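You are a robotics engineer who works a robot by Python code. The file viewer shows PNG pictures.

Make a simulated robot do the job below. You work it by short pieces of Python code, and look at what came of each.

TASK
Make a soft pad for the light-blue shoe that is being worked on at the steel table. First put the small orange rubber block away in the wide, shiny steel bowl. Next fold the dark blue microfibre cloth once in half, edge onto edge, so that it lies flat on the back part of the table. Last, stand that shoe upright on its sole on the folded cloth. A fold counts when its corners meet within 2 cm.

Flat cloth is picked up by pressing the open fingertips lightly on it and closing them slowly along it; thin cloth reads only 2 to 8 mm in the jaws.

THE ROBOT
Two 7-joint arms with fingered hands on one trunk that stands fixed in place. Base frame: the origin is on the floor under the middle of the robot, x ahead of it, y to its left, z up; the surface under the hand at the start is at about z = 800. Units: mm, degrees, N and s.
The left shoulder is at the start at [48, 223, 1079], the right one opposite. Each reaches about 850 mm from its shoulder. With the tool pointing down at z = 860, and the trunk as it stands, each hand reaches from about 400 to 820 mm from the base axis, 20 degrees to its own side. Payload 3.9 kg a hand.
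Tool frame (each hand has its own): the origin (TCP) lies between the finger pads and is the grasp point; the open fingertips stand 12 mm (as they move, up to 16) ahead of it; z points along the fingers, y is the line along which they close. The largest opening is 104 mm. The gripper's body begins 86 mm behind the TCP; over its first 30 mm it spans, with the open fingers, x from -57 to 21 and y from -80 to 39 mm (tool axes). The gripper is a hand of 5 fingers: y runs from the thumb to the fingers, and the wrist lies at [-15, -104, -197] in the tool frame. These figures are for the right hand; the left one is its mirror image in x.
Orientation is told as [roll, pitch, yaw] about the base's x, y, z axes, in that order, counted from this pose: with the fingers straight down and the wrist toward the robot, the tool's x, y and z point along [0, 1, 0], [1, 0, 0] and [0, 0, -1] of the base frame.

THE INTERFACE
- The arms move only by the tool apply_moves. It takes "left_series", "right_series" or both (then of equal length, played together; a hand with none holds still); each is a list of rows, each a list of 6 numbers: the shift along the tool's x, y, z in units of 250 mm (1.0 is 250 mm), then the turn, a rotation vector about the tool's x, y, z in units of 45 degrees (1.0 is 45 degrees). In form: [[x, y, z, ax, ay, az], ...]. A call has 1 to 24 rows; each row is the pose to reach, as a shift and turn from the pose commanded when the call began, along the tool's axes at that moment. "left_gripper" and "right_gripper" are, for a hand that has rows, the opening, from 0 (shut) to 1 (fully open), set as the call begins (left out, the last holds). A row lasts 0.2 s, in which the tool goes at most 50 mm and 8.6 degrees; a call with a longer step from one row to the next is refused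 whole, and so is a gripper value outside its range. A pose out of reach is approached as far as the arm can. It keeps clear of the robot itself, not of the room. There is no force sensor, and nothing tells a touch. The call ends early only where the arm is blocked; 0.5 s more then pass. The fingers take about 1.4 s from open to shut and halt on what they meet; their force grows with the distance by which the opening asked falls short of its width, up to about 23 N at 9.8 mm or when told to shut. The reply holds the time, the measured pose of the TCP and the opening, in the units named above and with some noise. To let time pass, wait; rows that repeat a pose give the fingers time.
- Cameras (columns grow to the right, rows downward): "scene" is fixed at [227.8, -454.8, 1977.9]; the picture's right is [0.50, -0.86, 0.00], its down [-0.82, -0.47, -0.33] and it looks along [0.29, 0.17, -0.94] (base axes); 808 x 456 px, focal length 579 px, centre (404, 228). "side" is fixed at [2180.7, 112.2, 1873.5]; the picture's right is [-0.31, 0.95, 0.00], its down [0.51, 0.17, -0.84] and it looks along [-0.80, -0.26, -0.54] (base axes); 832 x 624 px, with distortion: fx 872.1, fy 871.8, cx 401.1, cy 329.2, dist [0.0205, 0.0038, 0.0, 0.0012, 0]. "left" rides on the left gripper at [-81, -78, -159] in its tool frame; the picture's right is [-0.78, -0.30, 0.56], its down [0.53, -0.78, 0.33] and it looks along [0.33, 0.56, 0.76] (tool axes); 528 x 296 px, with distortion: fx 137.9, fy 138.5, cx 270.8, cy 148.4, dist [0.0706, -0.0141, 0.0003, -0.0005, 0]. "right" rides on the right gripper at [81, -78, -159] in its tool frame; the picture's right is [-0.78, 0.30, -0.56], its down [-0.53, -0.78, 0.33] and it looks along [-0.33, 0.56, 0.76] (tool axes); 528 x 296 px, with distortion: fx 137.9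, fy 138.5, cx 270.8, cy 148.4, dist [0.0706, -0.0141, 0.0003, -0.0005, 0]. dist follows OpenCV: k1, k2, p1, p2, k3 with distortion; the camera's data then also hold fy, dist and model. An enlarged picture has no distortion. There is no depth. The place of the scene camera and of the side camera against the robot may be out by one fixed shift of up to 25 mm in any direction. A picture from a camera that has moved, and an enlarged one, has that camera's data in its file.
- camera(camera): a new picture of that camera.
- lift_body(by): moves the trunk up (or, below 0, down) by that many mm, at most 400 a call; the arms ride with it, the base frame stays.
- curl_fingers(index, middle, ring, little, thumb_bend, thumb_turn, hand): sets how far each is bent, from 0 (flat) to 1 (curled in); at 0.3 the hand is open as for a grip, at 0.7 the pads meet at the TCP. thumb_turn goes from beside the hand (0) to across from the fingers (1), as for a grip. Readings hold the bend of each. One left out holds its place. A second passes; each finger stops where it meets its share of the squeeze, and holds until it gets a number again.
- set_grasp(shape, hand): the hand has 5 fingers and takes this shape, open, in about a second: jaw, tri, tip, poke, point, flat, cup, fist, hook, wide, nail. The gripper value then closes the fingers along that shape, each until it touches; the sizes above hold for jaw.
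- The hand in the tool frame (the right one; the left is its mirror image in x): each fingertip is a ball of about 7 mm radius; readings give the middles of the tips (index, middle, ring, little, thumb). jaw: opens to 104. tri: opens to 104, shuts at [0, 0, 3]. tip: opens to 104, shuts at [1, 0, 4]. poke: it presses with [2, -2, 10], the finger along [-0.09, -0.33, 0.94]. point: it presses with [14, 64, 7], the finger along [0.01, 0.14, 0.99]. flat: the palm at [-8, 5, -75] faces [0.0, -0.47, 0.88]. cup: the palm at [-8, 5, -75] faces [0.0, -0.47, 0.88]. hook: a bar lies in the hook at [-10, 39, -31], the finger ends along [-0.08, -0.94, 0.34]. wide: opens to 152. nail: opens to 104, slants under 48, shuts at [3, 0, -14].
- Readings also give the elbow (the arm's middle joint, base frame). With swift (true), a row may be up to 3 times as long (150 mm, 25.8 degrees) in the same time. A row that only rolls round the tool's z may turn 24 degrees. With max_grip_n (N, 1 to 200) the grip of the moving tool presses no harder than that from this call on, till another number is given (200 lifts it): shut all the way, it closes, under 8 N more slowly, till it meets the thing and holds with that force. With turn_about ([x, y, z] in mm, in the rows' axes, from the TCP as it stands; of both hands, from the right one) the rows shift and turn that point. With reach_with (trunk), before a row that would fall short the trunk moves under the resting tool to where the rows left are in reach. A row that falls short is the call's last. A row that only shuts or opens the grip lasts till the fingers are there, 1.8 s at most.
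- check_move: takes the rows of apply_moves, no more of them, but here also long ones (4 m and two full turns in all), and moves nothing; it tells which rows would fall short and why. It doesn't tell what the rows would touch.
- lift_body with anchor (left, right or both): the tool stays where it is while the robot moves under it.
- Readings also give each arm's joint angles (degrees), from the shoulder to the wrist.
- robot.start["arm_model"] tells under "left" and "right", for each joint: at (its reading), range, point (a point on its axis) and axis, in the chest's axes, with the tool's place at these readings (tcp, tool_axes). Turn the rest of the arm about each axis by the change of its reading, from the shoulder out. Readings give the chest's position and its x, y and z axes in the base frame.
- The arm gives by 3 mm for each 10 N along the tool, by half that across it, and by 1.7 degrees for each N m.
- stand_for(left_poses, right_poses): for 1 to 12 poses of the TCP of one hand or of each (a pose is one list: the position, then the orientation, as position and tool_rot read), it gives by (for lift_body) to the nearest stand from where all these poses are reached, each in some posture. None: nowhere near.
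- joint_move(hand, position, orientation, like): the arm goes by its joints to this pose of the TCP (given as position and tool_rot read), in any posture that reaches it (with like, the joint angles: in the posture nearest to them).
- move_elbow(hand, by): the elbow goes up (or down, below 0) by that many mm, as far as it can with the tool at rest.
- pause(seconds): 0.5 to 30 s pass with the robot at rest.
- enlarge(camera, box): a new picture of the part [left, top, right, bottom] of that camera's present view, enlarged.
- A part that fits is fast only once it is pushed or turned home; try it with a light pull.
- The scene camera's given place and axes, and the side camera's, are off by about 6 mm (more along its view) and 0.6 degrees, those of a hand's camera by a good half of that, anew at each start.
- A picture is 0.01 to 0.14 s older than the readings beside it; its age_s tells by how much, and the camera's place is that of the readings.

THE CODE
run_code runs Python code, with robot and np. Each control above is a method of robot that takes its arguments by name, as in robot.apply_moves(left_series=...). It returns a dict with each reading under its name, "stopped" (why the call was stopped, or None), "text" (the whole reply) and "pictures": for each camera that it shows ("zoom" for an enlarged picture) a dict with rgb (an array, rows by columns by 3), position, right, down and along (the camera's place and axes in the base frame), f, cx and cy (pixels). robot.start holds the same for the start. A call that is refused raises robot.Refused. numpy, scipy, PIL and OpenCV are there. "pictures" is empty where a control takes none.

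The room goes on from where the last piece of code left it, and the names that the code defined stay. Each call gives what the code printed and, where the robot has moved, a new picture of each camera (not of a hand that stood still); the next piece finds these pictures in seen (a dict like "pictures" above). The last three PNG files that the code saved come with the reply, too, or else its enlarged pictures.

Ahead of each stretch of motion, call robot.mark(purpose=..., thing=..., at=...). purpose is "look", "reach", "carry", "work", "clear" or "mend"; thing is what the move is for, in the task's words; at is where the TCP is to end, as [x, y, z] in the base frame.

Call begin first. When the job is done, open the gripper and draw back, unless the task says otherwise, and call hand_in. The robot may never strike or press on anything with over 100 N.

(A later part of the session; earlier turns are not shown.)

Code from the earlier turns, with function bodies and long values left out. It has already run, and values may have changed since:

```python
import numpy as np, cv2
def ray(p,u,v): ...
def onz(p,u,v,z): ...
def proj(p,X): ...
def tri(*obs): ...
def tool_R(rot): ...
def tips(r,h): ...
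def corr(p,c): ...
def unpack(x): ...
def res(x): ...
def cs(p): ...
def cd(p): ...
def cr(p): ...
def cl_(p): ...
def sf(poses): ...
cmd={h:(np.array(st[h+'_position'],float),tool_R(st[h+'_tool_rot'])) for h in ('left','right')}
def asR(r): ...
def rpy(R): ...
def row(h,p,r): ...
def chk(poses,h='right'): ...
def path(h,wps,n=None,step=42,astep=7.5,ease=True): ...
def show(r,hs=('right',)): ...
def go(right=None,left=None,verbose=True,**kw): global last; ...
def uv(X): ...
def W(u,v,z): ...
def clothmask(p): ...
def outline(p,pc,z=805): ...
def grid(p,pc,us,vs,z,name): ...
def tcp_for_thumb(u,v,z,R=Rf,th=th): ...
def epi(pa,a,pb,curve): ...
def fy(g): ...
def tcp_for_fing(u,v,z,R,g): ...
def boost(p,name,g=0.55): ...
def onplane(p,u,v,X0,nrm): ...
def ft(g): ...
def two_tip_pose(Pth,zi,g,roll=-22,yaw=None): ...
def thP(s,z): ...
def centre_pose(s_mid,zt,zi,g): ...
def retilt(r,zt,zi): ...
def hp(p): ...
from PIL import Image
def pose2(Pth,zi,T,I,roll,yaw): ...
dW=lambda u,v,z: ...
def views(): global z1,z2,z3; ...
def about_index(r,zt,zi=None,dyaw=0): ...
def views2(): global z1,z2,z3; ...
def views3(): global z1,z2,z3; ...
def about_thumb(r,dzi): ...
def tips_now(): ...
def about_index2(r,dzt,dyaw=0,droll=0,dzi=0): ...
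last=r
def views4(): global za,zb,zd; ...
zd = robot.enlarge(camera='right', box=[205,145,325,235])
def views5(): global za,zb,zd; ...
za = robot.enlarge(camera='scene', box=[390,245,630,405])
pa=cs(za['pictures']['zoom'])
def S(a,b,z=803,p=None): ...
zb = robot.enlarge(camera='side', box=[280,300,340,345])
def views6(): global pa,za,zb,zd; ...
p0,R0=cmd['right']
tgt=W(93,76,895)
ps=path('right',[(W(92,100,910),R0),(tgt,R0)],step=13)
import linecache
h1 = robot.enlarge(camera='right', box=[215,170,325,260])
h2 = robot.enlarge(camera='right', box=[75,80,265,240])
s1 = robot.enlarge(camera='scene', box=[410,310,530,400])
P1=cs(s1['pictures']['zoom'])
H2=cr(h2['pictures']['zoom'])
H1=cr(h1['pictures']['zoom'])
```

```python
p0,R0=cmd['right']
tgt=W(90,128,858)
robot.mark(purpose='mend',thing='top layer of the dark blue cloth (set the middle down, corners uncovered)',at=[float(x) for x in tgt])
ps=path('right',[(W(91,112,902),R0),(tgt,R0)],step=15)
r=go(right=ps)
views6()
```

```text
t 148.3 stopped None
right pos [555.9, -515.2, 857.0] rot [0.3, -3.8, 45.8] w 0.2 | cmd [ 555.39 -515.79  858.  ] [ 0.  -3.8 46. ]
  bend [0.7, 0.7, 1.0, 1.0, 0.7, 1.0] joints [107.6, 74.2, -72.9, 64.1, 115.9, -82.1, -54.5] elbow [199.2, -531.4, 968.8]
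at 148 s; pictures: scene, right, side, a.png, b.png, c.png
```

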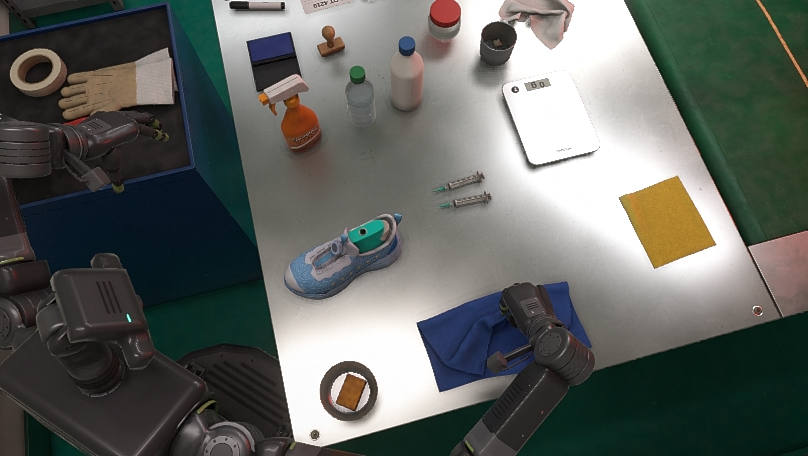

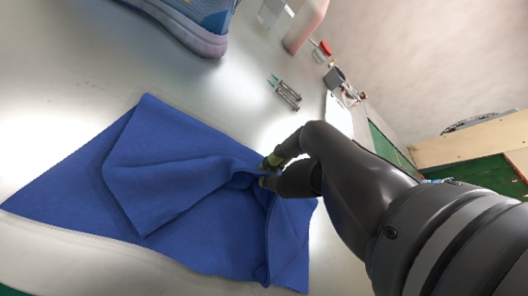

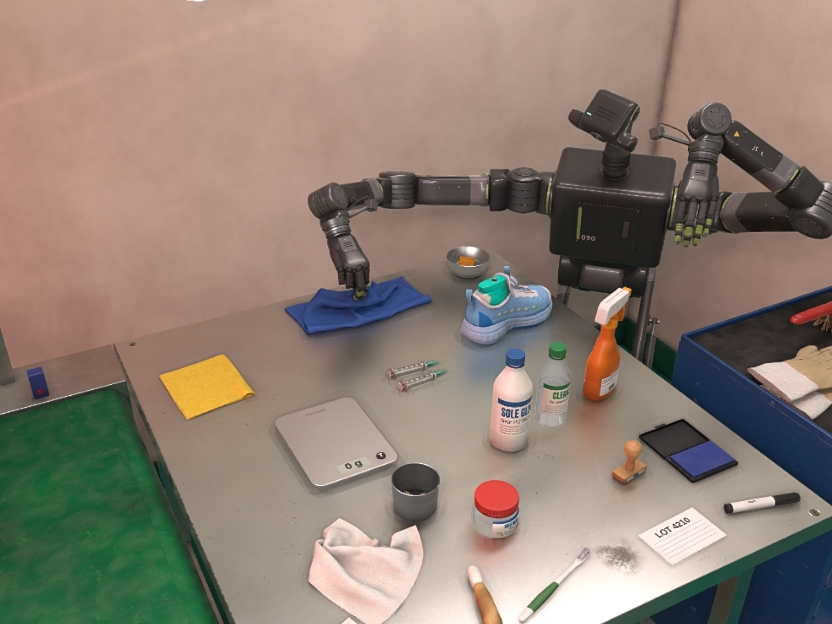

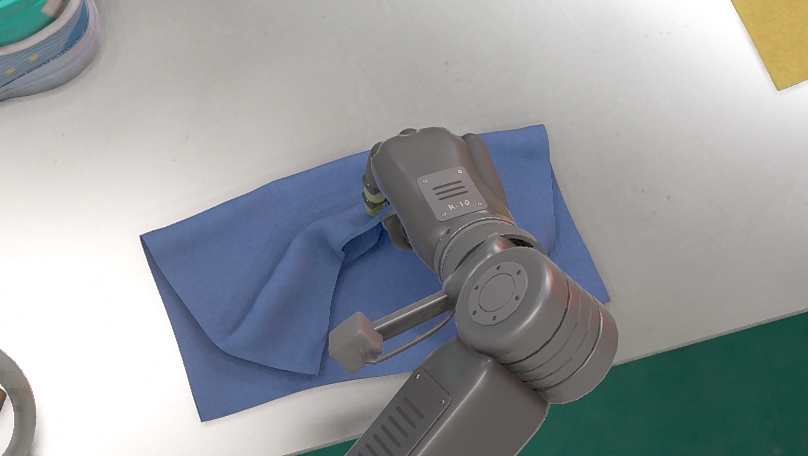

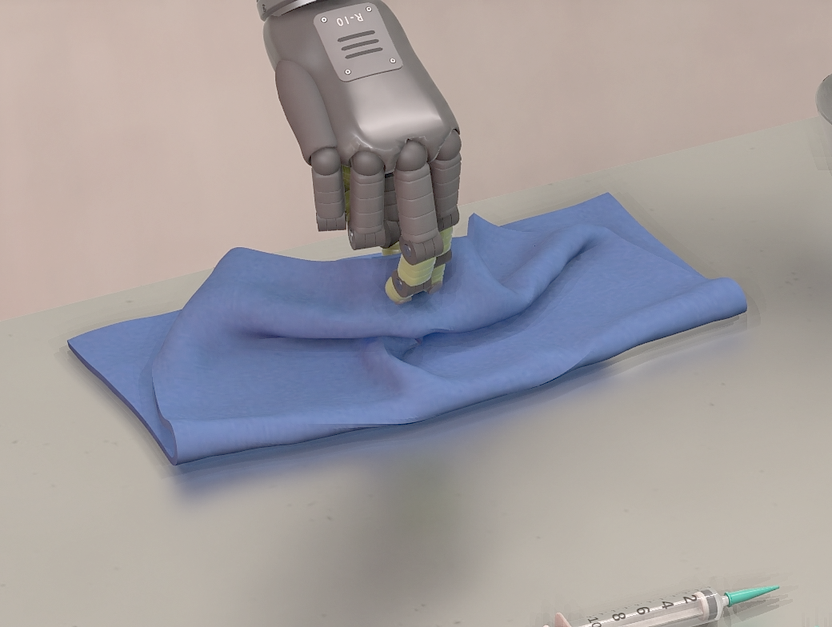

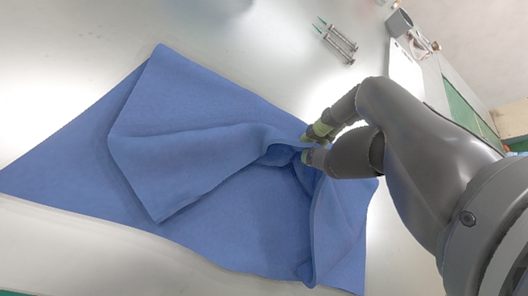

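```python
p0,R0=cmd['right']
r=go(right=path('right',[(W(92,124,846),R0)],n=2),verbose=False)
robot.mark(purpose='clear',thing='top layer of the dark blue cloth',at=[float(x) for x in W(120,90,900)])
p1=cmd['right'][0]
r=go(right=[(p1+dW(0,-3,0),R0),(p1+dW(0,-6,1),R0),(p1+dW(0,-9,3),R0)],right_gripper=0.42,verbose=False)
ps=path('right',[(W(96,104,878),tool_R([0,-3.8,38])),(W(128,82,905),tool_R([0,-4,0]))],step=26)
t=chk(ps);print(len(ps),t[:60]);assert t.startswith('every')
r=go(right=ps)
views6()
```

```text
7 every row is in reach
right fingertips at the last pose, as 
t 152.2 stopped None
right pos [549.8, -575.1, 903.9] rot [0.1, -3.9, 0.0] w 44.5 | cmd [ 549.28 -575.14  905.  ] [-0. -4.  0.]
  bend [0.53, 0.53, 0.95, 0.96, 0.54, 1.0] joints [111.4, 82.1, -69.9, 77.8, 88.8, -73.1, -4.9] elbow [157.9, -546.4, 975.2]
at 152 s; pictures: scene, right, side, a.png, b.png, c.png
```

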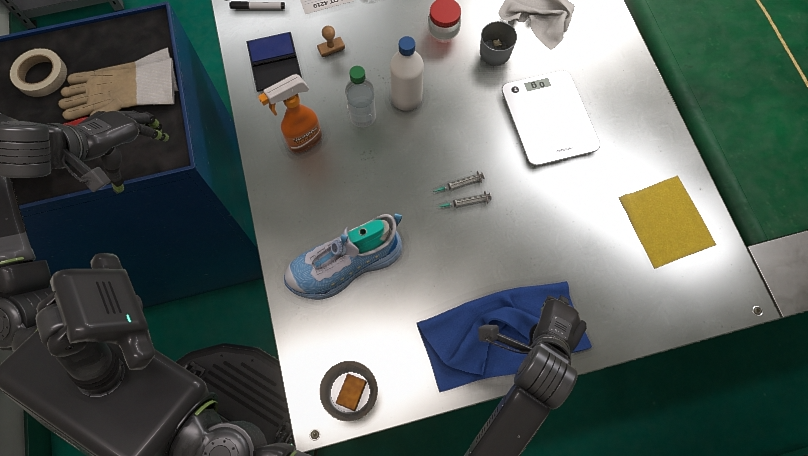

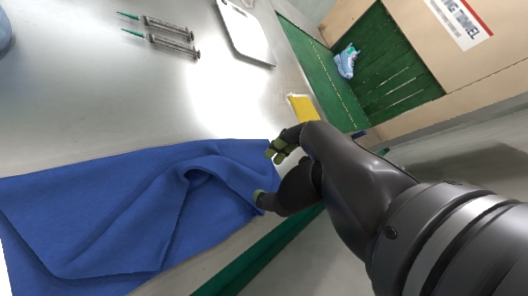

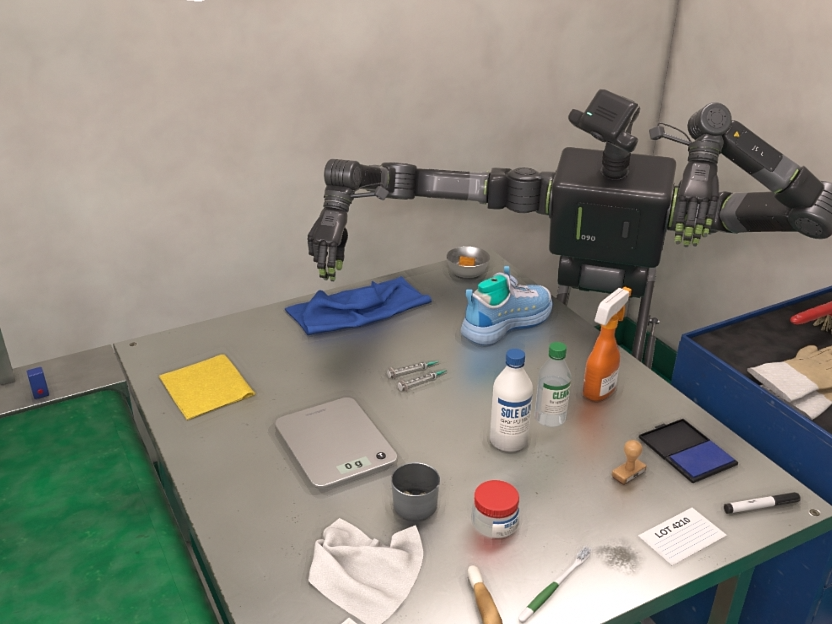

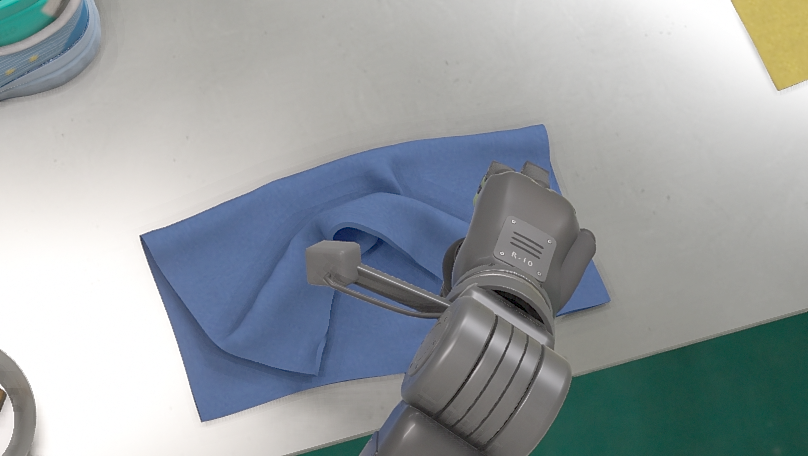

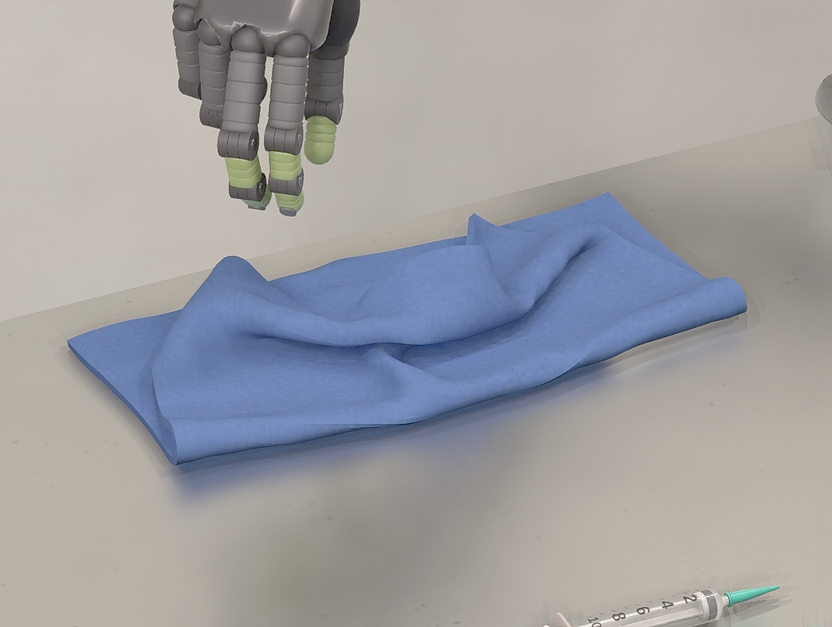

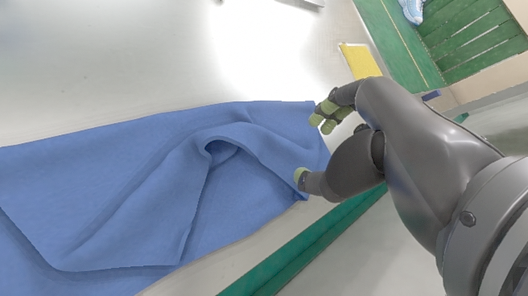

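```python
h1 = robot.enlarge(camera='right', box=[205,170,305,240]);boost(h1['pictures']['zoom'],'a.png',0.45)
d1 = robot.enlarge(camera='side', box=[284,278,364,338]);boost(d1['pictures']['zoom'],'b.png',0.5)
H1=cr(h1['pictures']['zoom']);D1=cd(d1['pictures']['zoom'])
PB=cd(zb['pictures']['zoom']);PH=cr(zd['pictures']['zoom'])
for n,a,b in [('near corner',(319,375),(180,263)),('hood rim',(333,231),(204,146)),('edge',(372,230),(237,143))]:
    X,e=tri((pa,*a),(PH,*b));print(n,np.round(uv(X),1),np.round(e,1))
for z in (835,840,845,850,855): print('peak',np.round(uv(onz(PB,232,257,z)),1))
```

```text
near corner [[  9.9  28.  828.7]] [0.8 0.8]
hood rim [[ 48.  122.7 836.6]] [1.9 1.9]
edge [[ 77.  115.8 842.1]] [0.4 0.4]
peak [[149.7  34.8 835. ]]
peak [[152.8  43.1 840. ]]
peak [[155.9  51.3 845. ]]
peak [[159.   59.5 850. ]]
peak [[162.2  67.7 855. ]]
at 152 s; pictures: a.png, b.png
```

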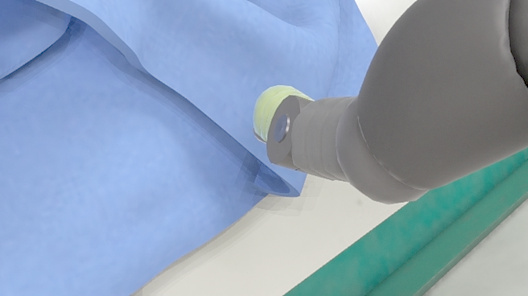

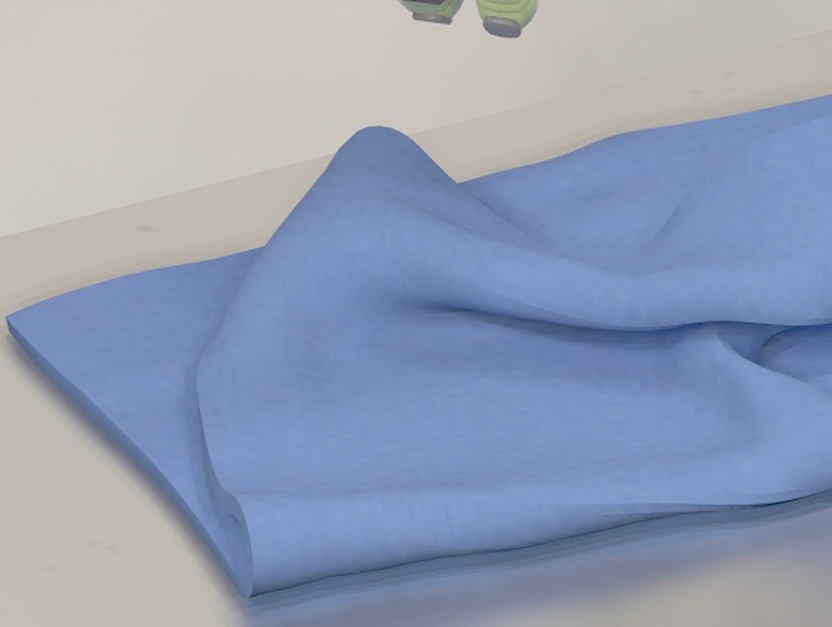

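```python
X,e=tri((H1,299,194),(D1,378,127));print('peak',np.round(uv(X),1),np.round(e,1))
for z in (804,808,815,822): print('corner?',np.round(uv(onz(H1,256,180,z)),1),np.round(uv(onz(H1,268,195,z)),1))
silD=np.array([(378,127),(400,132),(420,148),(440,168),(460,184),(490,210),(540,240),(600,265)],float)
for a in [(285,182),(260,160),(230,137),(200,114),(170,92),(140,68),(115,42),(70,12)]:
    print(a,[np.round(np.r_[np.ravel(uv(onz(H1,*a,z))),np.ravel(proj(D1,onz(H1,*a,z)))],0) for z in (812,822,832)])
for a,b in [(372,230),(400,253),(420,267),(440,279)]:
    print((a,b),np.round(uv(onz(pa,a,b,825)),1))
h2 = robot.enlarge(camera='right', box=[240,190,280,225]);boost(h2['pictures']['zoom'],'a.png',0.4)
```

```text
peak [[145.2  19.6 827.9]] [2. 2.]
corner? [[143.4  27.1 804. ]] [[146.5  19.1 804. ]]
corner? [[141.3  27.8 808. ]] [[144.4  20.  808. ]]
corner? [[137.7  29.  815. ]] [[140.6  21.4 815. ]]
corner? [[134.   30.3 822. ]] [[136.9  22.8 822. ]]
(285, 182) [array([152.,  22., 812., 351., 192.]), array([146.,  24., 822., 375., 153.]), array([140.,  26., 832., 399., 114.])]
(260, 160) [array([144.,  35., 812., 405., 209.]), array([139.,  36., 822., 426., 170.]), array([133.,  38., 832., 448., 130.])]
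(230, 137) [array([134.,  49., 812., 467., 227.]), array([129.,  50., 822., 487., 186.]), array([124.,  51., 832., 506., 145.])]
(200, 114) [array([125.,  63., 812., 528., 244.]), array([120.,  63., 822., 545., 202.]), array([115.,  63., 832., 563., 161.])]
(170, 92) [array([115.,  76., 812., 588., 259.]), array([111.,  75., 822., 603., 217.]), array([107.,  75., 832., 618., 175.])]
(140, 68) [array([106.,  89., 812., 647., 277.]), array([103.,  88., 822., 659., 234.]), array([ 99.,  87., 832., 672., 191.])]
(115, 42) [array([100., 102., 812., 696., 296.]), array([ 96., 101., 822., 707., 252.]), array([ 93.,  99., 832., 718., 208.])]
(70, 12) [array([ 87., 118., 812., 779., 315.]), array([ 84., 117., 822., 787., 271.]), array([ 81., 115., 832., 794., 226.])]
(372, 230) [[ 80.4 118.6 825. ]]
(400, 253) [[ 95.2  97.  825. ]]
(420, 267) [[106.3  83.5 825. ]]
(440, 279) [[117.8  71.4 825. ]]
at 152 s; pictures: a.png
```

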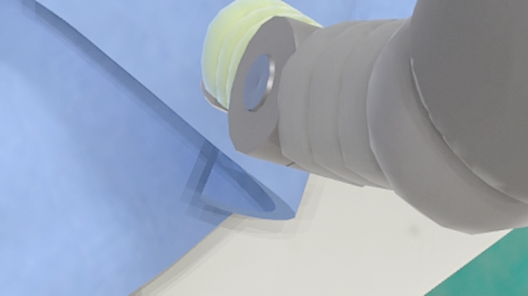

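```python
print('kink',np.round(uv(onz(D1,198,365,806)),1))
F=np.array(last['right_fingertips'])
YC=-8.5;Rc=tool_R([0,-12,YC])
ax=np.array([0.8,0.6]);rim=np.array([139.5,30.0])
def thumb_at(s,z,R=Rc,T=F[4],off=0): 
    q=rim+s*ax+off*np.array([-ax[1],ax[0]]);return W(q[0],q[1],z)-R@T
p1=thumb_at(-14,817)
print([np.round(uv(p1+Rc@x),1) for x in F[[0,1,4]]])
ps=path('right',[(p1+[0,0,32],Rc),(p1,Rc)],step=26)
t=chk(ps);print(len(ps),t[:60]);assert t.startswith('every')
robot.mark(purpose='reach',thing='far corner of the dark blue cloth',at=[float(x) for x in thumb_at(4,817)])
r=go(right=ps)
print(np.round(uv(tips(r,'right')),1))
h1 = robot.enlarge(camera='right', box=[205,125,305,225]);boost(h1['pictures']['zoom'],'a.png',0.45)
d1 = robot.enlarge(camera='side', box=[284,272,364,332]);boost(d1['pictures']['zoom'],'b.png',0.5)
s1 = robot.enlarge(camera='scene', box=[490,300,600,380]);boost(s1['pictures']['zoom'],'c.png',0.5)
```

```text
kink [[209.1  68.4 806. ]]
[array([[170.2,  62.9, 828.6]]), array([[180.7,  49.5, 827.8]]), array([[128.3,  21.6, 817. ]])]
6 every row is in reach
right fingertips at the last pose, as 
t 153.8 stopped None
right pos [533.7, -623.8, 825.0] rot [0.1, -11.9, -8.6] w 44.6 | cmd [ 534.93 -621.89  825.88] [  0.  -12.   -8.5]
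  bend [0.53, 0.53, 0.95, 0.96, 0.54, 1.0] joints [99.5, 93.3, -76.5, 84.7, 89.7, -47.0, 0.2] elbow [94.6, -553.2, 969.4]
[[170.7  60.6 827.7]
 [181.2  47.2 826.9]
 [152.3   5.1 876.8]
 [156.5  -4.2 884.1]
 [128.8  19.4 816.2]]
at 154 s; pictures: scene, right, side, a.png, b.png, c.png
```

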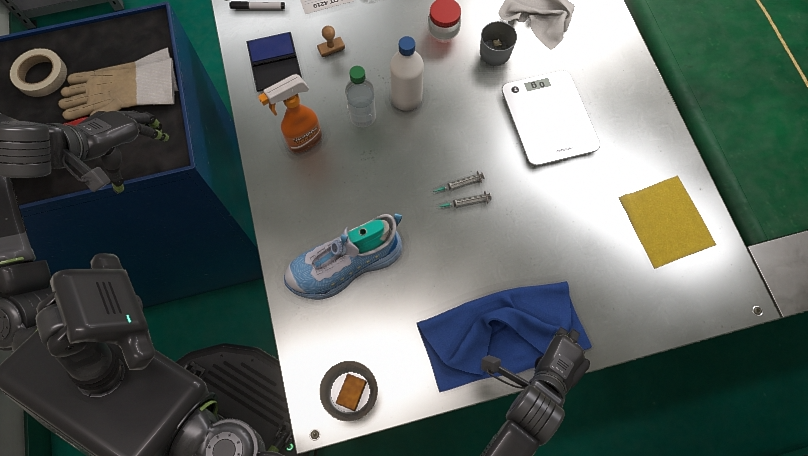

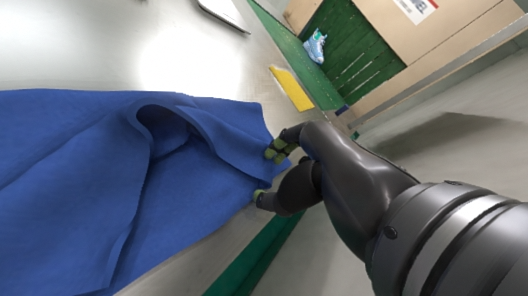

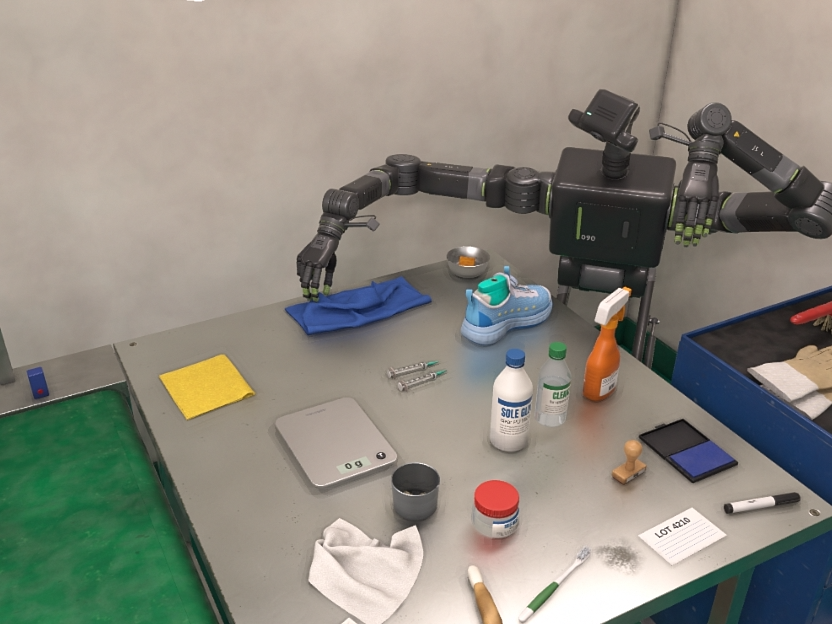

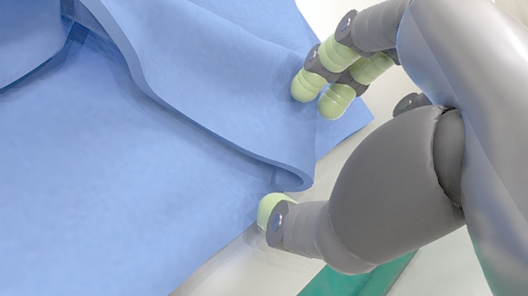

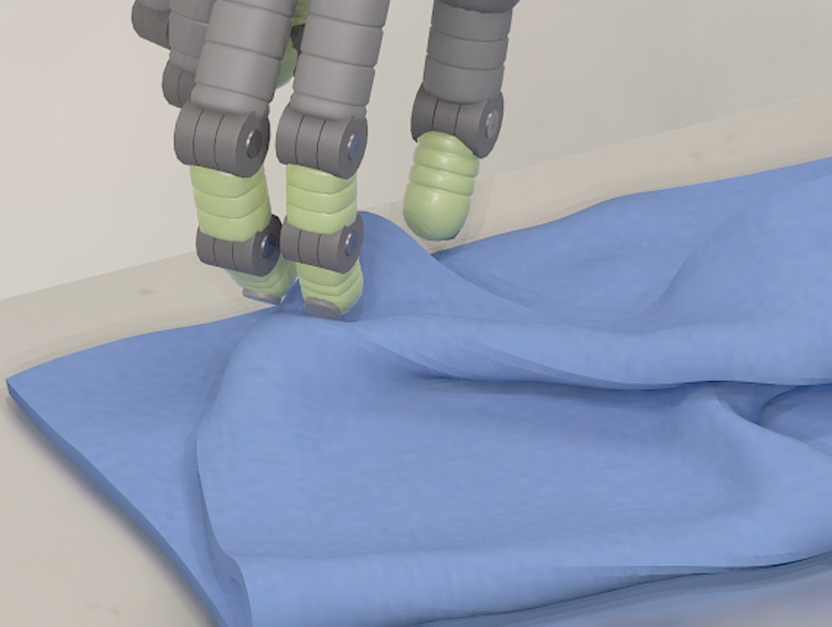

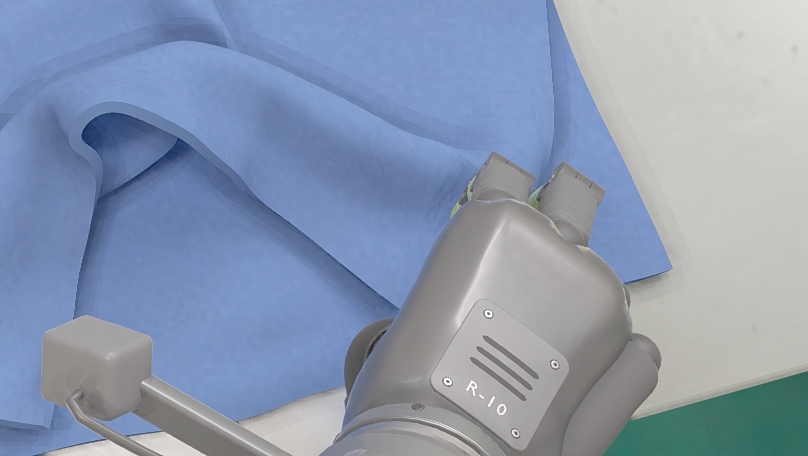

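```python
h3 = robot.enlarge(camera='right', box=[238,166,288,204]);boost(h3['pictures']['zoom'],'a.png',0.4)
H3=cr(h3['pictures']['zoom']);H2=cr(h2['pictures']['zoom']);H1b=cr(h1['pictures']['zoom']);D1b=cd(d1['pictures']['zoom'])
im=np.array(Image.open('a.png')).copy()
for s in (-14,-7,0,7):
    q=rim+s*ax;x,y=np.ravel(proj(H3,W(q[0],q[1],816.5)));cv2.circle(im,(int(x),int(y)),3,(255,255,0),-1)
T_=tips(last,'right')[4];x,y=np.ravel(proj(H3,T_));cv2.circle(im,(int(x),int(y)),3,(255,0,0),-1)
Image.fromarray(im).save('b.png')
for n,a,b in [('bend',(312,183),(296,216)),('corner',(274,186),(196,196))]:
    X,e=tri((H1b,*a),(H2,*b));print(n,np.round(uv(X),1),np.round(e,1))
X,e=tri((H1b,312,181),(D1b,368,212));print('peak',np.round(uv(X),1),np.round(e,1))
for a in [(290,170),(260,157),(230,145),(200,125)]:
    print(a,[np.round(np.r_[np.ravel(uv(onz(H1b,*a,z))),np.ravel(proj(D1b,onz(H1b,*a,z)))],0) for z in (810,818,826)])
```

```text
bend [[150.8  16.4 822.4]] [0. 0.]
corner [[136.   26.3 814.6]] [2.2 2.2]
peak [[148.   18.8 822.9]] [2.6 2.6]
(290, 170) [array([154.,  26., 810., 350., 273.]), array([147.,  27., 818., 377., 237.]), array([140.,  27., 826., 403., 200.])]
(260, 157) [array([142.,  39., 810., 418., 285.]), array([136.,  38., 818., 441., 248.]), array([130.,  38., 826., 464., 211.])]
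(230, 145) [array([131.,  50., 810., 482., 296.]), array([125.,  49., 818., 501., 258.]), array([120.,  48., 826., 521., 221.])]
(200, 125) [array([123.,  64., 810., 539., 314.]), array([117.,  62., 818., 556., 275.]), array([112.,  60., 826., 573., 237.])]
at 154 s; pictures: a.png, b.png
```

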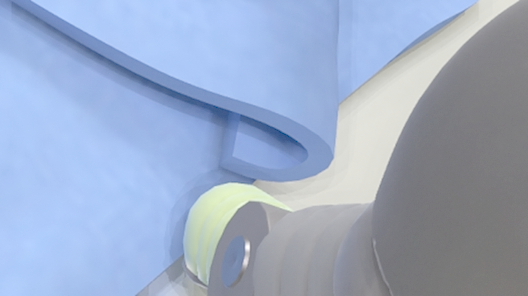

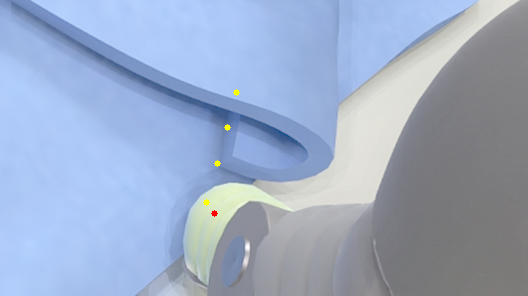

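```python
corr=np.array(cmd['right'][0])-np.array(last['right_position']);print(corr)
ps=[(thumb_at(-10,815.6,off=-4),Rc),(thumb_at(-2,815.4,off=-4.5),Rc),(thumb_at(4,815.4,off=-4.5),Rc),(thumb_at(7,815.6,off=-4.5),Rc)]
r=go(right=ps)
print(np.round(uv(tips(r,'right')),1))
def views7():
    global h1,d1,h3
    h1 = robot.enlarge(camera='right', box=[205,125,305,225]);boost(h1['pictures']['zoom'],'a.png',0.45)
    d1 = robot.enlarge(camera='side', box=[284,272,364,332]);boost(d1['pictures']['zoom'],'b.png',0.5)
    h3 = robot.enlarge(camera='right', box=[235,166,295,211]);boost(h3['pictures']['zoom'],'c.png',0.4)
views7()
```

```text
[1.23 1.91 0.88]
t 155.0 stopped None
right pos [553.8, -630.5, 825.0] rot [0.1, -11.9, -8.6] w 44.5 | cmd [ 555.03 -629.47  824.48] [ -0.  -12.   -8.5]
  bend [0.53, 0.53, 0.95, 0.96, 0.54, 1.0] joints [99.4, 89.5, -75.8, 79.6, 90.1, -47.4, -1.8] elbow [115.9, -550.9, 964.4]
[[189.6  70.2 827.7]
 [200.1  56.8 826.9]
 [171.1  14.7 876.8]
 [175.4   5.5 884.1]
 [147.6  29.  816.2]]
at 155 s; pictures: scene, right, side, a.png, b.png, c.png
```

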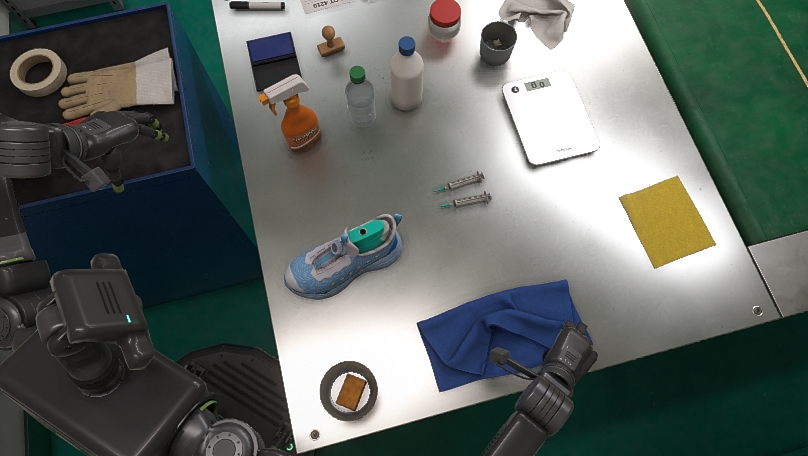

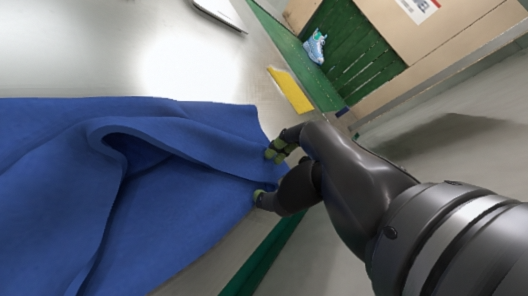

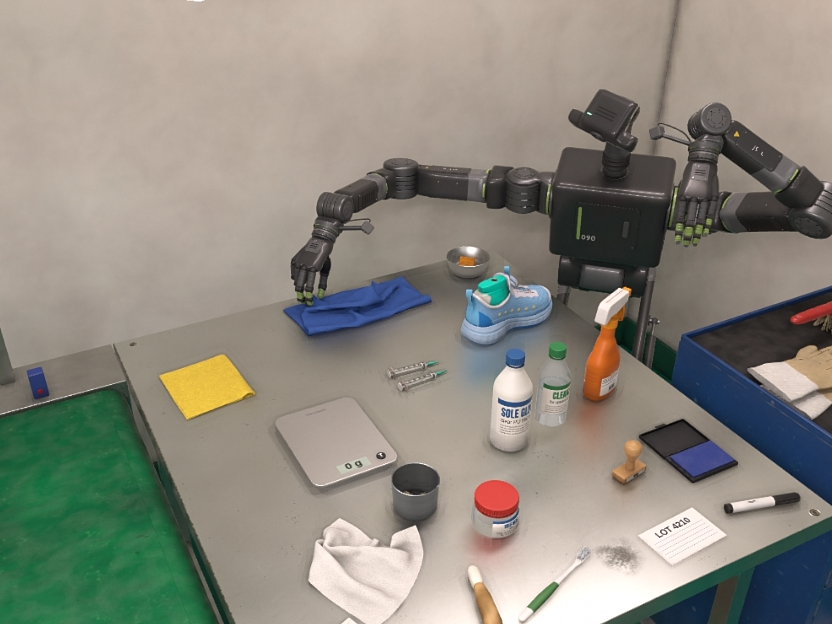

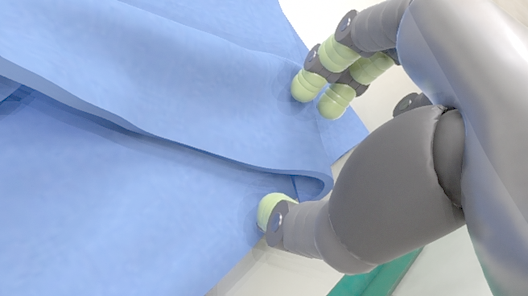

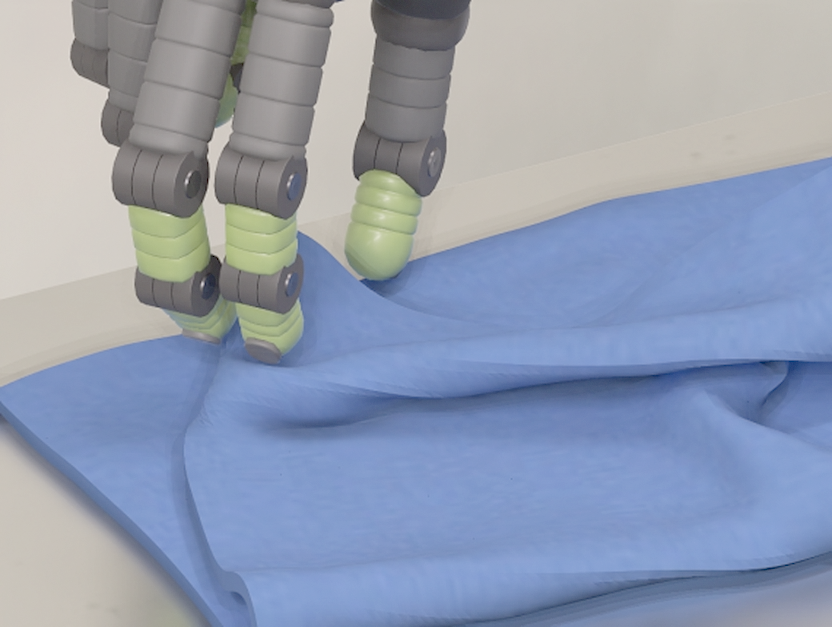

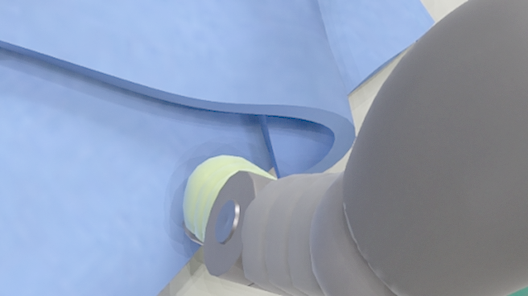

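```python
H3=cr(h3['pictures']['zoom']);D1=cd(d1['pictures']['zoom']);H1=cr(h1['pictures']['zoom'])
X,e=tri((H3,345,120),(D1,303,233));print('peak',np.round(uv(X),1),np.round(e,1))
for a in [(354,135),(320,108),(280,105),(240,103),(200,99),(150,87)]:
    print(a,[np.round(np.r_[np.ravel(uv(onz(H3,*a,z))),np.ravel(proj(D1,onz(H3,*a,z)))],0) for z in (810,817,824)])
for a in [(278,178),(260,116),(310,178)]:
    print('corner piece',a,np.round(uv(onz(H3,*a,806)),1))
print('lower far',np.round(uv(onz(H1,369,131,803)),1))
```

```text
Traceback (most recent call last):
  File "code126", line 1, in <module>
    H3=cr(h3['pictures']['zoom']);D1=cd(d1['pictures']['zoom']);H1=cr(h1['pictures']['zoom'])
  File "code6", line 4, in cr
    def cr(p): return corr(p,C['right'])
                      ~~~~^^^^^^^^^^^^^^
TypeError: 'numpy.ndarray' object is not callable
at 155 s; pictures: none, as the robot has not moved
```

```python
import ast
def restore(name):
    for i in range(126,-1,-1):
        src=''.join(linecache.getlines('code%d'%i))
        try: tr=ast.parse(src)
        except SyntaxError: continue
        for n in tr.body:
            if isinstance(n,ast.FunctionDef) and n.name==name:
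                exec(compile(ast.Module([n],[]),'restored','exec'),globals());return i
print(restore('corr'))
H3=cr(h3['pictures']['zoom']);D1=cd(d1['pictures']['zoom']);H1=cr(h1['pictures']['zoom'])
X,e=tri((H3,345,120),(D1,303,233));print('peak',np.round(uv(X),1),np.round(e,1))
for a in [(354,135),(320,108),(280,105),(240,103),(200,99),(150,87)]:
    print(a,[np.round(np.r_[np.ravel(uv(onz(H3,*a,z))),np.ravel(proj(D1,onz(H3,*a,z)))],0) for z in (810,817,824)])
for a in [(278,178),(260,116),(310,178)]:
    print('corner piece',a,np.round(uv(onz(H3,*a,806)),1))
print('lower far',np.round(uv(onz(H1,369,131,803)),1))
```

```text
5
peak [[168.9  28.3 828.8]] [4. 4.]
(354, 135) [array([192.,  19., 810., 186., 298.]), array([185.,  21., 817., 214., 267.]), array([178.,  22., 824., 242., 236.])]
(320, 108) [array([188.,  29., 810., 221., 311.]), array([181.,  30., 817., 247., 280.]), array([174.,  30., 824., 274., 248.])]
(280, 105) [array([177.,  34., 810., 270., 312.]), array([171.,  35., 817., 295., 280.]), array([165.,  35., 824., 319., 248.])]
(240, 103) [array([168.,  40., 810., 317., 312.]), array([162.,  40., 817., 339., 281.]), array([156.,  40., 824., 362., 249.])]
(200, 99) [array([159.,  45., 810., 360., 313.]), array([154.,  45., 817., 381., 282.]), array([148.,  44., 824., 401., 250.])]
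(150, 87) [array([150.,  52., 810., 410., 318.]), array([145.,  51., 817., 428., 286.]), array([140.,  51., 824., 446., 254.])]
corner piece (278, 178) [[170.   21.7 806. ]]
corner piece (260, 116) [[174.4  34.7 806. ]]
corner piece (310, 178) [[177.9  17.5 806. ]]
lower far [[250.7  30.3 803. ]]
at 155 s; pictures: none, as the robot has not moved
```

```python
F=np.array(last['right_fingertips']);T=F[4]
Rc2=tool_R([0,-24,-4]);Rc1=tool_R([0,-19,-7])
def th_at(u,v,z,R,T=T): return W(u,v,z)-R@T
ps=[(th_at(147,27,816,Rc1),Rc1),(th_at(151,23,815,Rc2),Rc2),(th_at(158,25,814.6,Rc2),Rc2),(th_at(165,31,814.6,Rc2),Rc2),(th_at(171,37,815,Rc2),Rc2)]
print([np.round(uv(ps[-1][0]+Rc2@x),1) for x in F[[0,1,4]]])
t=chk(ps);print(t[:60]);assert t.startswith('every')
r=go(right=ps)
print(np.round(uv(tips(r,'right')),1))
views7()
```

```text
[array([[206.8,  79. , 838.4]]), array([[218.4,  66.6, 837.8]]), array([[171.,  37., 815.]])]
every row is in reach
right fingertips at the last pose, as 
t 156.6 stopped None
right pos [573.3, -638.8, 829.4] rot [0.3, -23.8, -4.3] w 44.6 | cmd [ 573.63 -639.09  829.67] [ -0. -24.  -4.]
  bend [0.53, 0.53, 0.95, 0.96, 0.54, 1.0] joints [96.8, 91.2, -78.8, 77.8, 106.1, -31.4, -18.2] elbow [105.2, -551.6, 966.9]
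[[206.4  78.9 838.1]
 [218.   66.4 837.4]
 [185.5  16.  876.2]
 [189.4   6.1 882.9]
 [170.4  37.  814.8]]
at 157 s; pictures: scene, right, side, a.png, b.png, c.png
```

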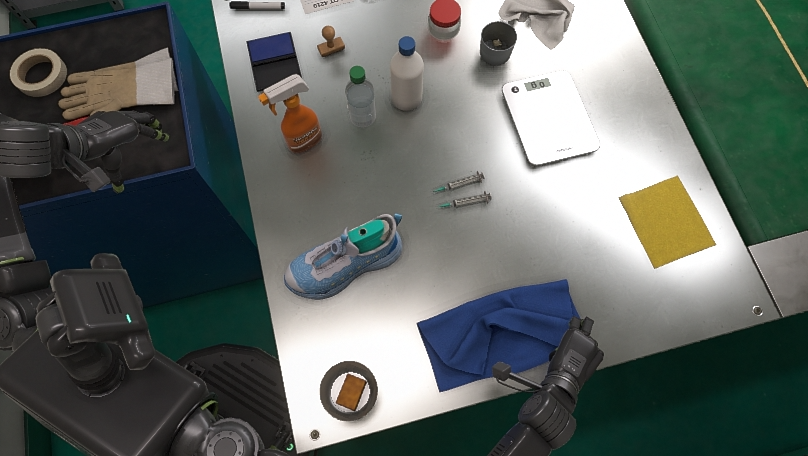

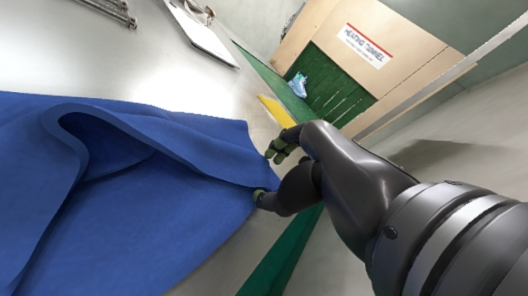

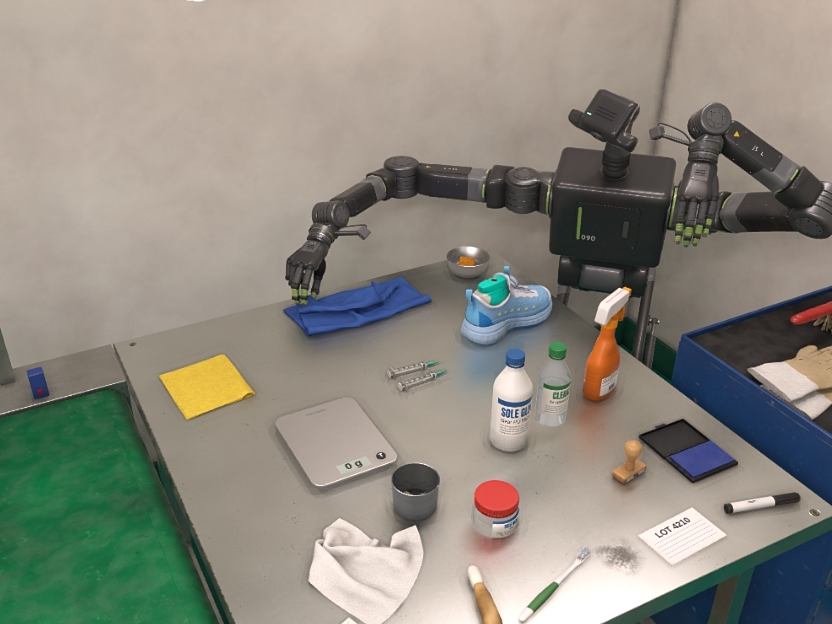

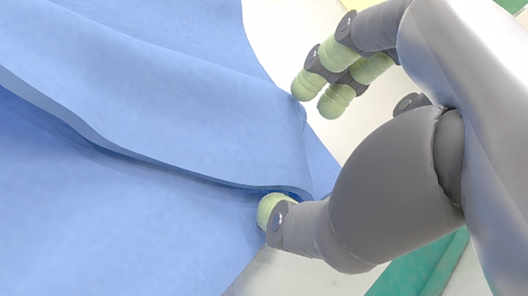

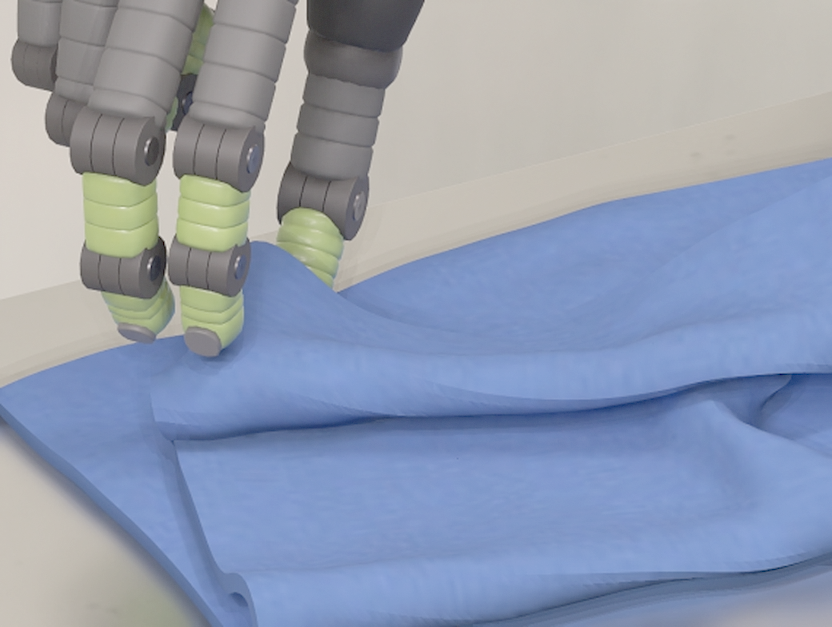

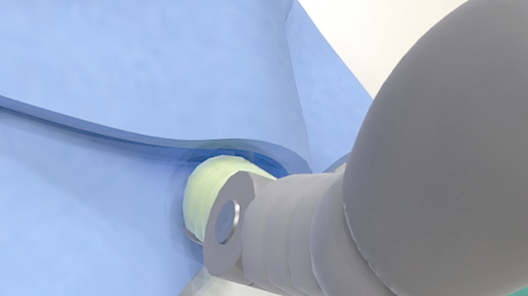

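```python
p0,R0=cmd['right'];yv=R0@np.array([0,1.,0])
ps=[(p0-yv*s+[0,0,dz],R0) for s,dz in ((5,-0.7),(10,-1.4),(14,-2),(14,-2),(14,-2))]
robot.mark(purpose='work',thing='far corner of the dark blue cloth',at=[float(x) for x in ps[-1][0]])
r=go(right=ps,right_gripper=0.0,max_grip_n=12)
print(r['right_fingertips']);print(np.round(uv(tips(r,'right')),1));print(np.round(uv(tips_now()),1))
views7()
```

```text
t 158.1 stopped None
right pos [560.2, -637.0, 822.5] rot [0.3, -23.8, -4.3] w 0.0 | cmd [ 560.88 -638.2   821.97] [ -0. -24.  -4.]
  bend [0.68, 0.7, 0.95, 0.96, 0.67, 1.0] joints [95.6, 93.6, -79.7, 80.5, 107.3, -29.5, -18.6] elbow [94.6, -549.5, 966.5]
[[9.3, 4.7, 5.0], [-8.9, 6.1, 4.1], [-25.6, -7.5, -54.6], [-35.5, -8.1, -62.2], [0.6, -11.5, 3.7]]
[[178.3  57.5 819.9]
 [191.   44.5 821.2]
 [175.1   7.9 869.3]
 [178.9  -1.9 876. ]
 [172.5  40.9 814.5]]
[[178.1  56.1 819. ]
 [192.3  43.5 819. ]
 [175.7   8.  869. ]
 [180.7  -2.5 875. ]
 [173.3  39.8 813. ]]
at 159 s; pictures: scene, right, side, a.png, b.png, c.png
```

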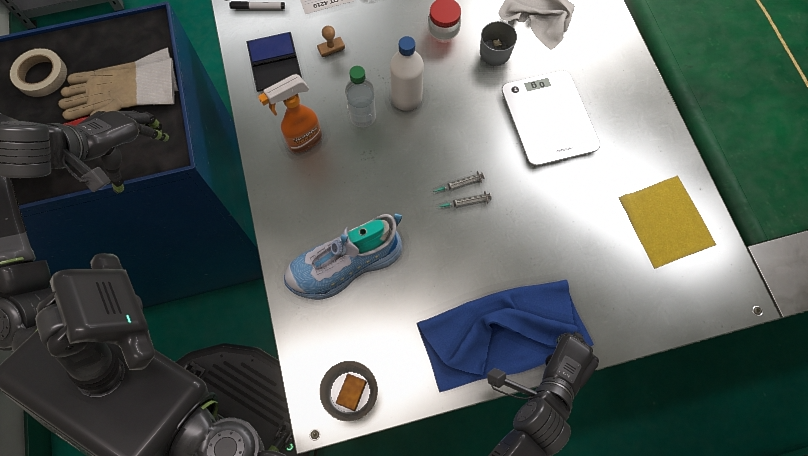

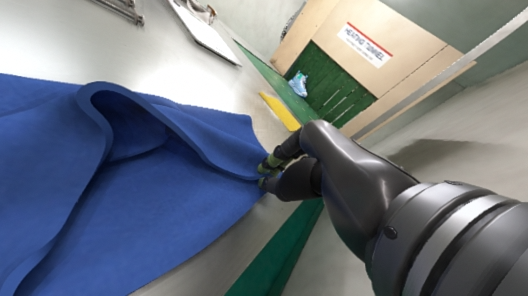

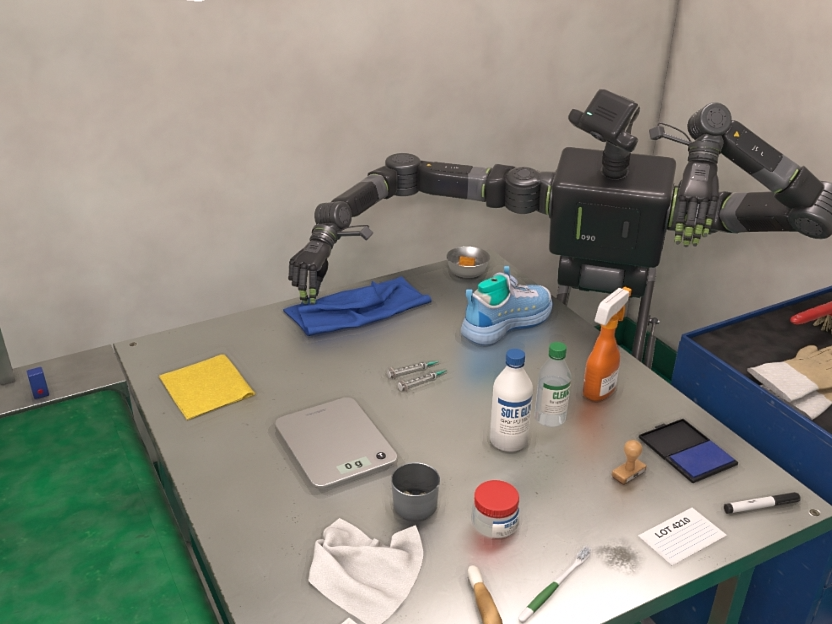

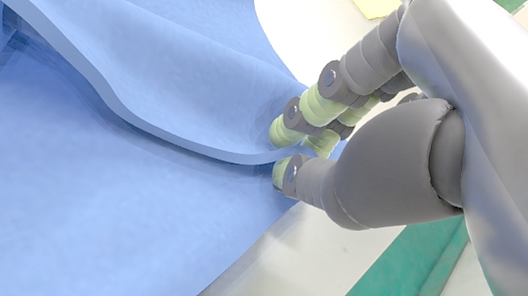

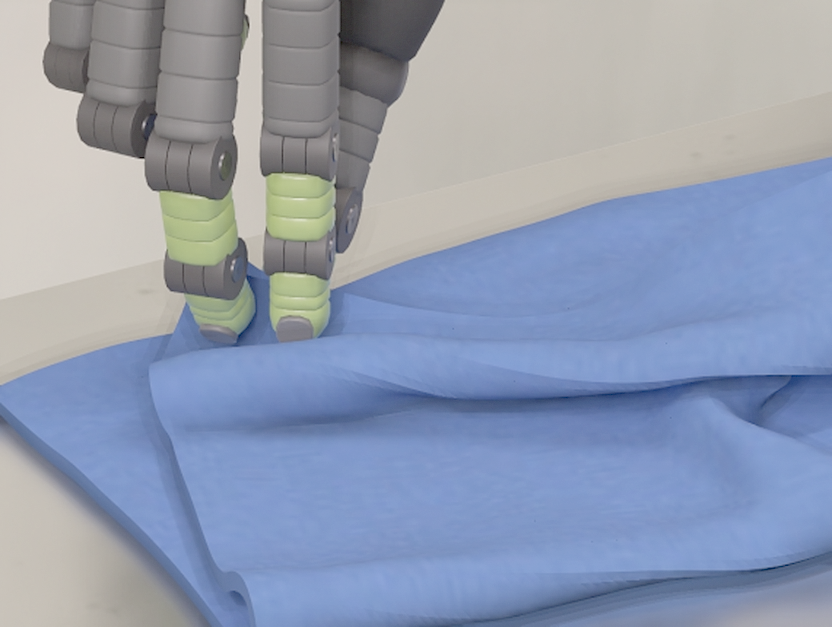

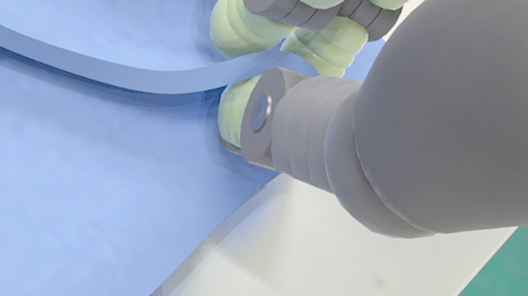

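```python
p0,R0=cmd['right']
tgt=W(196,105,895);Rt=tool_R([0,-14,24])
robot.mark(purpose='work',thing='far corner of the dark blue cloth (lift it over the fold)',at=[float(x) for x in tgt])
ps=path('right',[(W(182,58,848),tool_R([0,-21,3])),(tgt,Rt)],step=20)
t=chk(ps);print(len(ps),t[:60]);assert t.startswith('every')
r=go(right=ps)
def views8(sb=[250,225,440,368]):
    global za,zb,zd,pa
    za = robot.enlarge(camera='scene', box=[390,235,640,405]);pa=cs(za['pictures']['zoom'])
    zb = robot.enlarge(camera='side', box=sb)
    zd = robot.enlarge(camera='right', box=[90,80,370,290])
    boost(za['pictures']['zoom'],'a.png'); boost(zb['pictures']['zoom'],'b.png'); boost(zd['pictures']['zoom'],'c.png')
views8()
```

```text
6 every row is in reach
right fingertips at the last pose, as 
t 160.3 stopped None
right pos [614.5, -607.9, 896.1] rot [0.3, -14.1, 23.9] w 0.0 | cmd [ 613.38 -607.46  895.  ] [ -0. -14.  24.]
  bend [0.71, 0.71, 1.0, 1.0, 0.7, 1.0] joints [111.9, 66.2, -70.7, 37.4, 113.1, -75.2, -54.5] elbow [238.7, -514.8, 984.4]
at 161 s; pictures: scene, right, side, a.png, b.png, c.png
```

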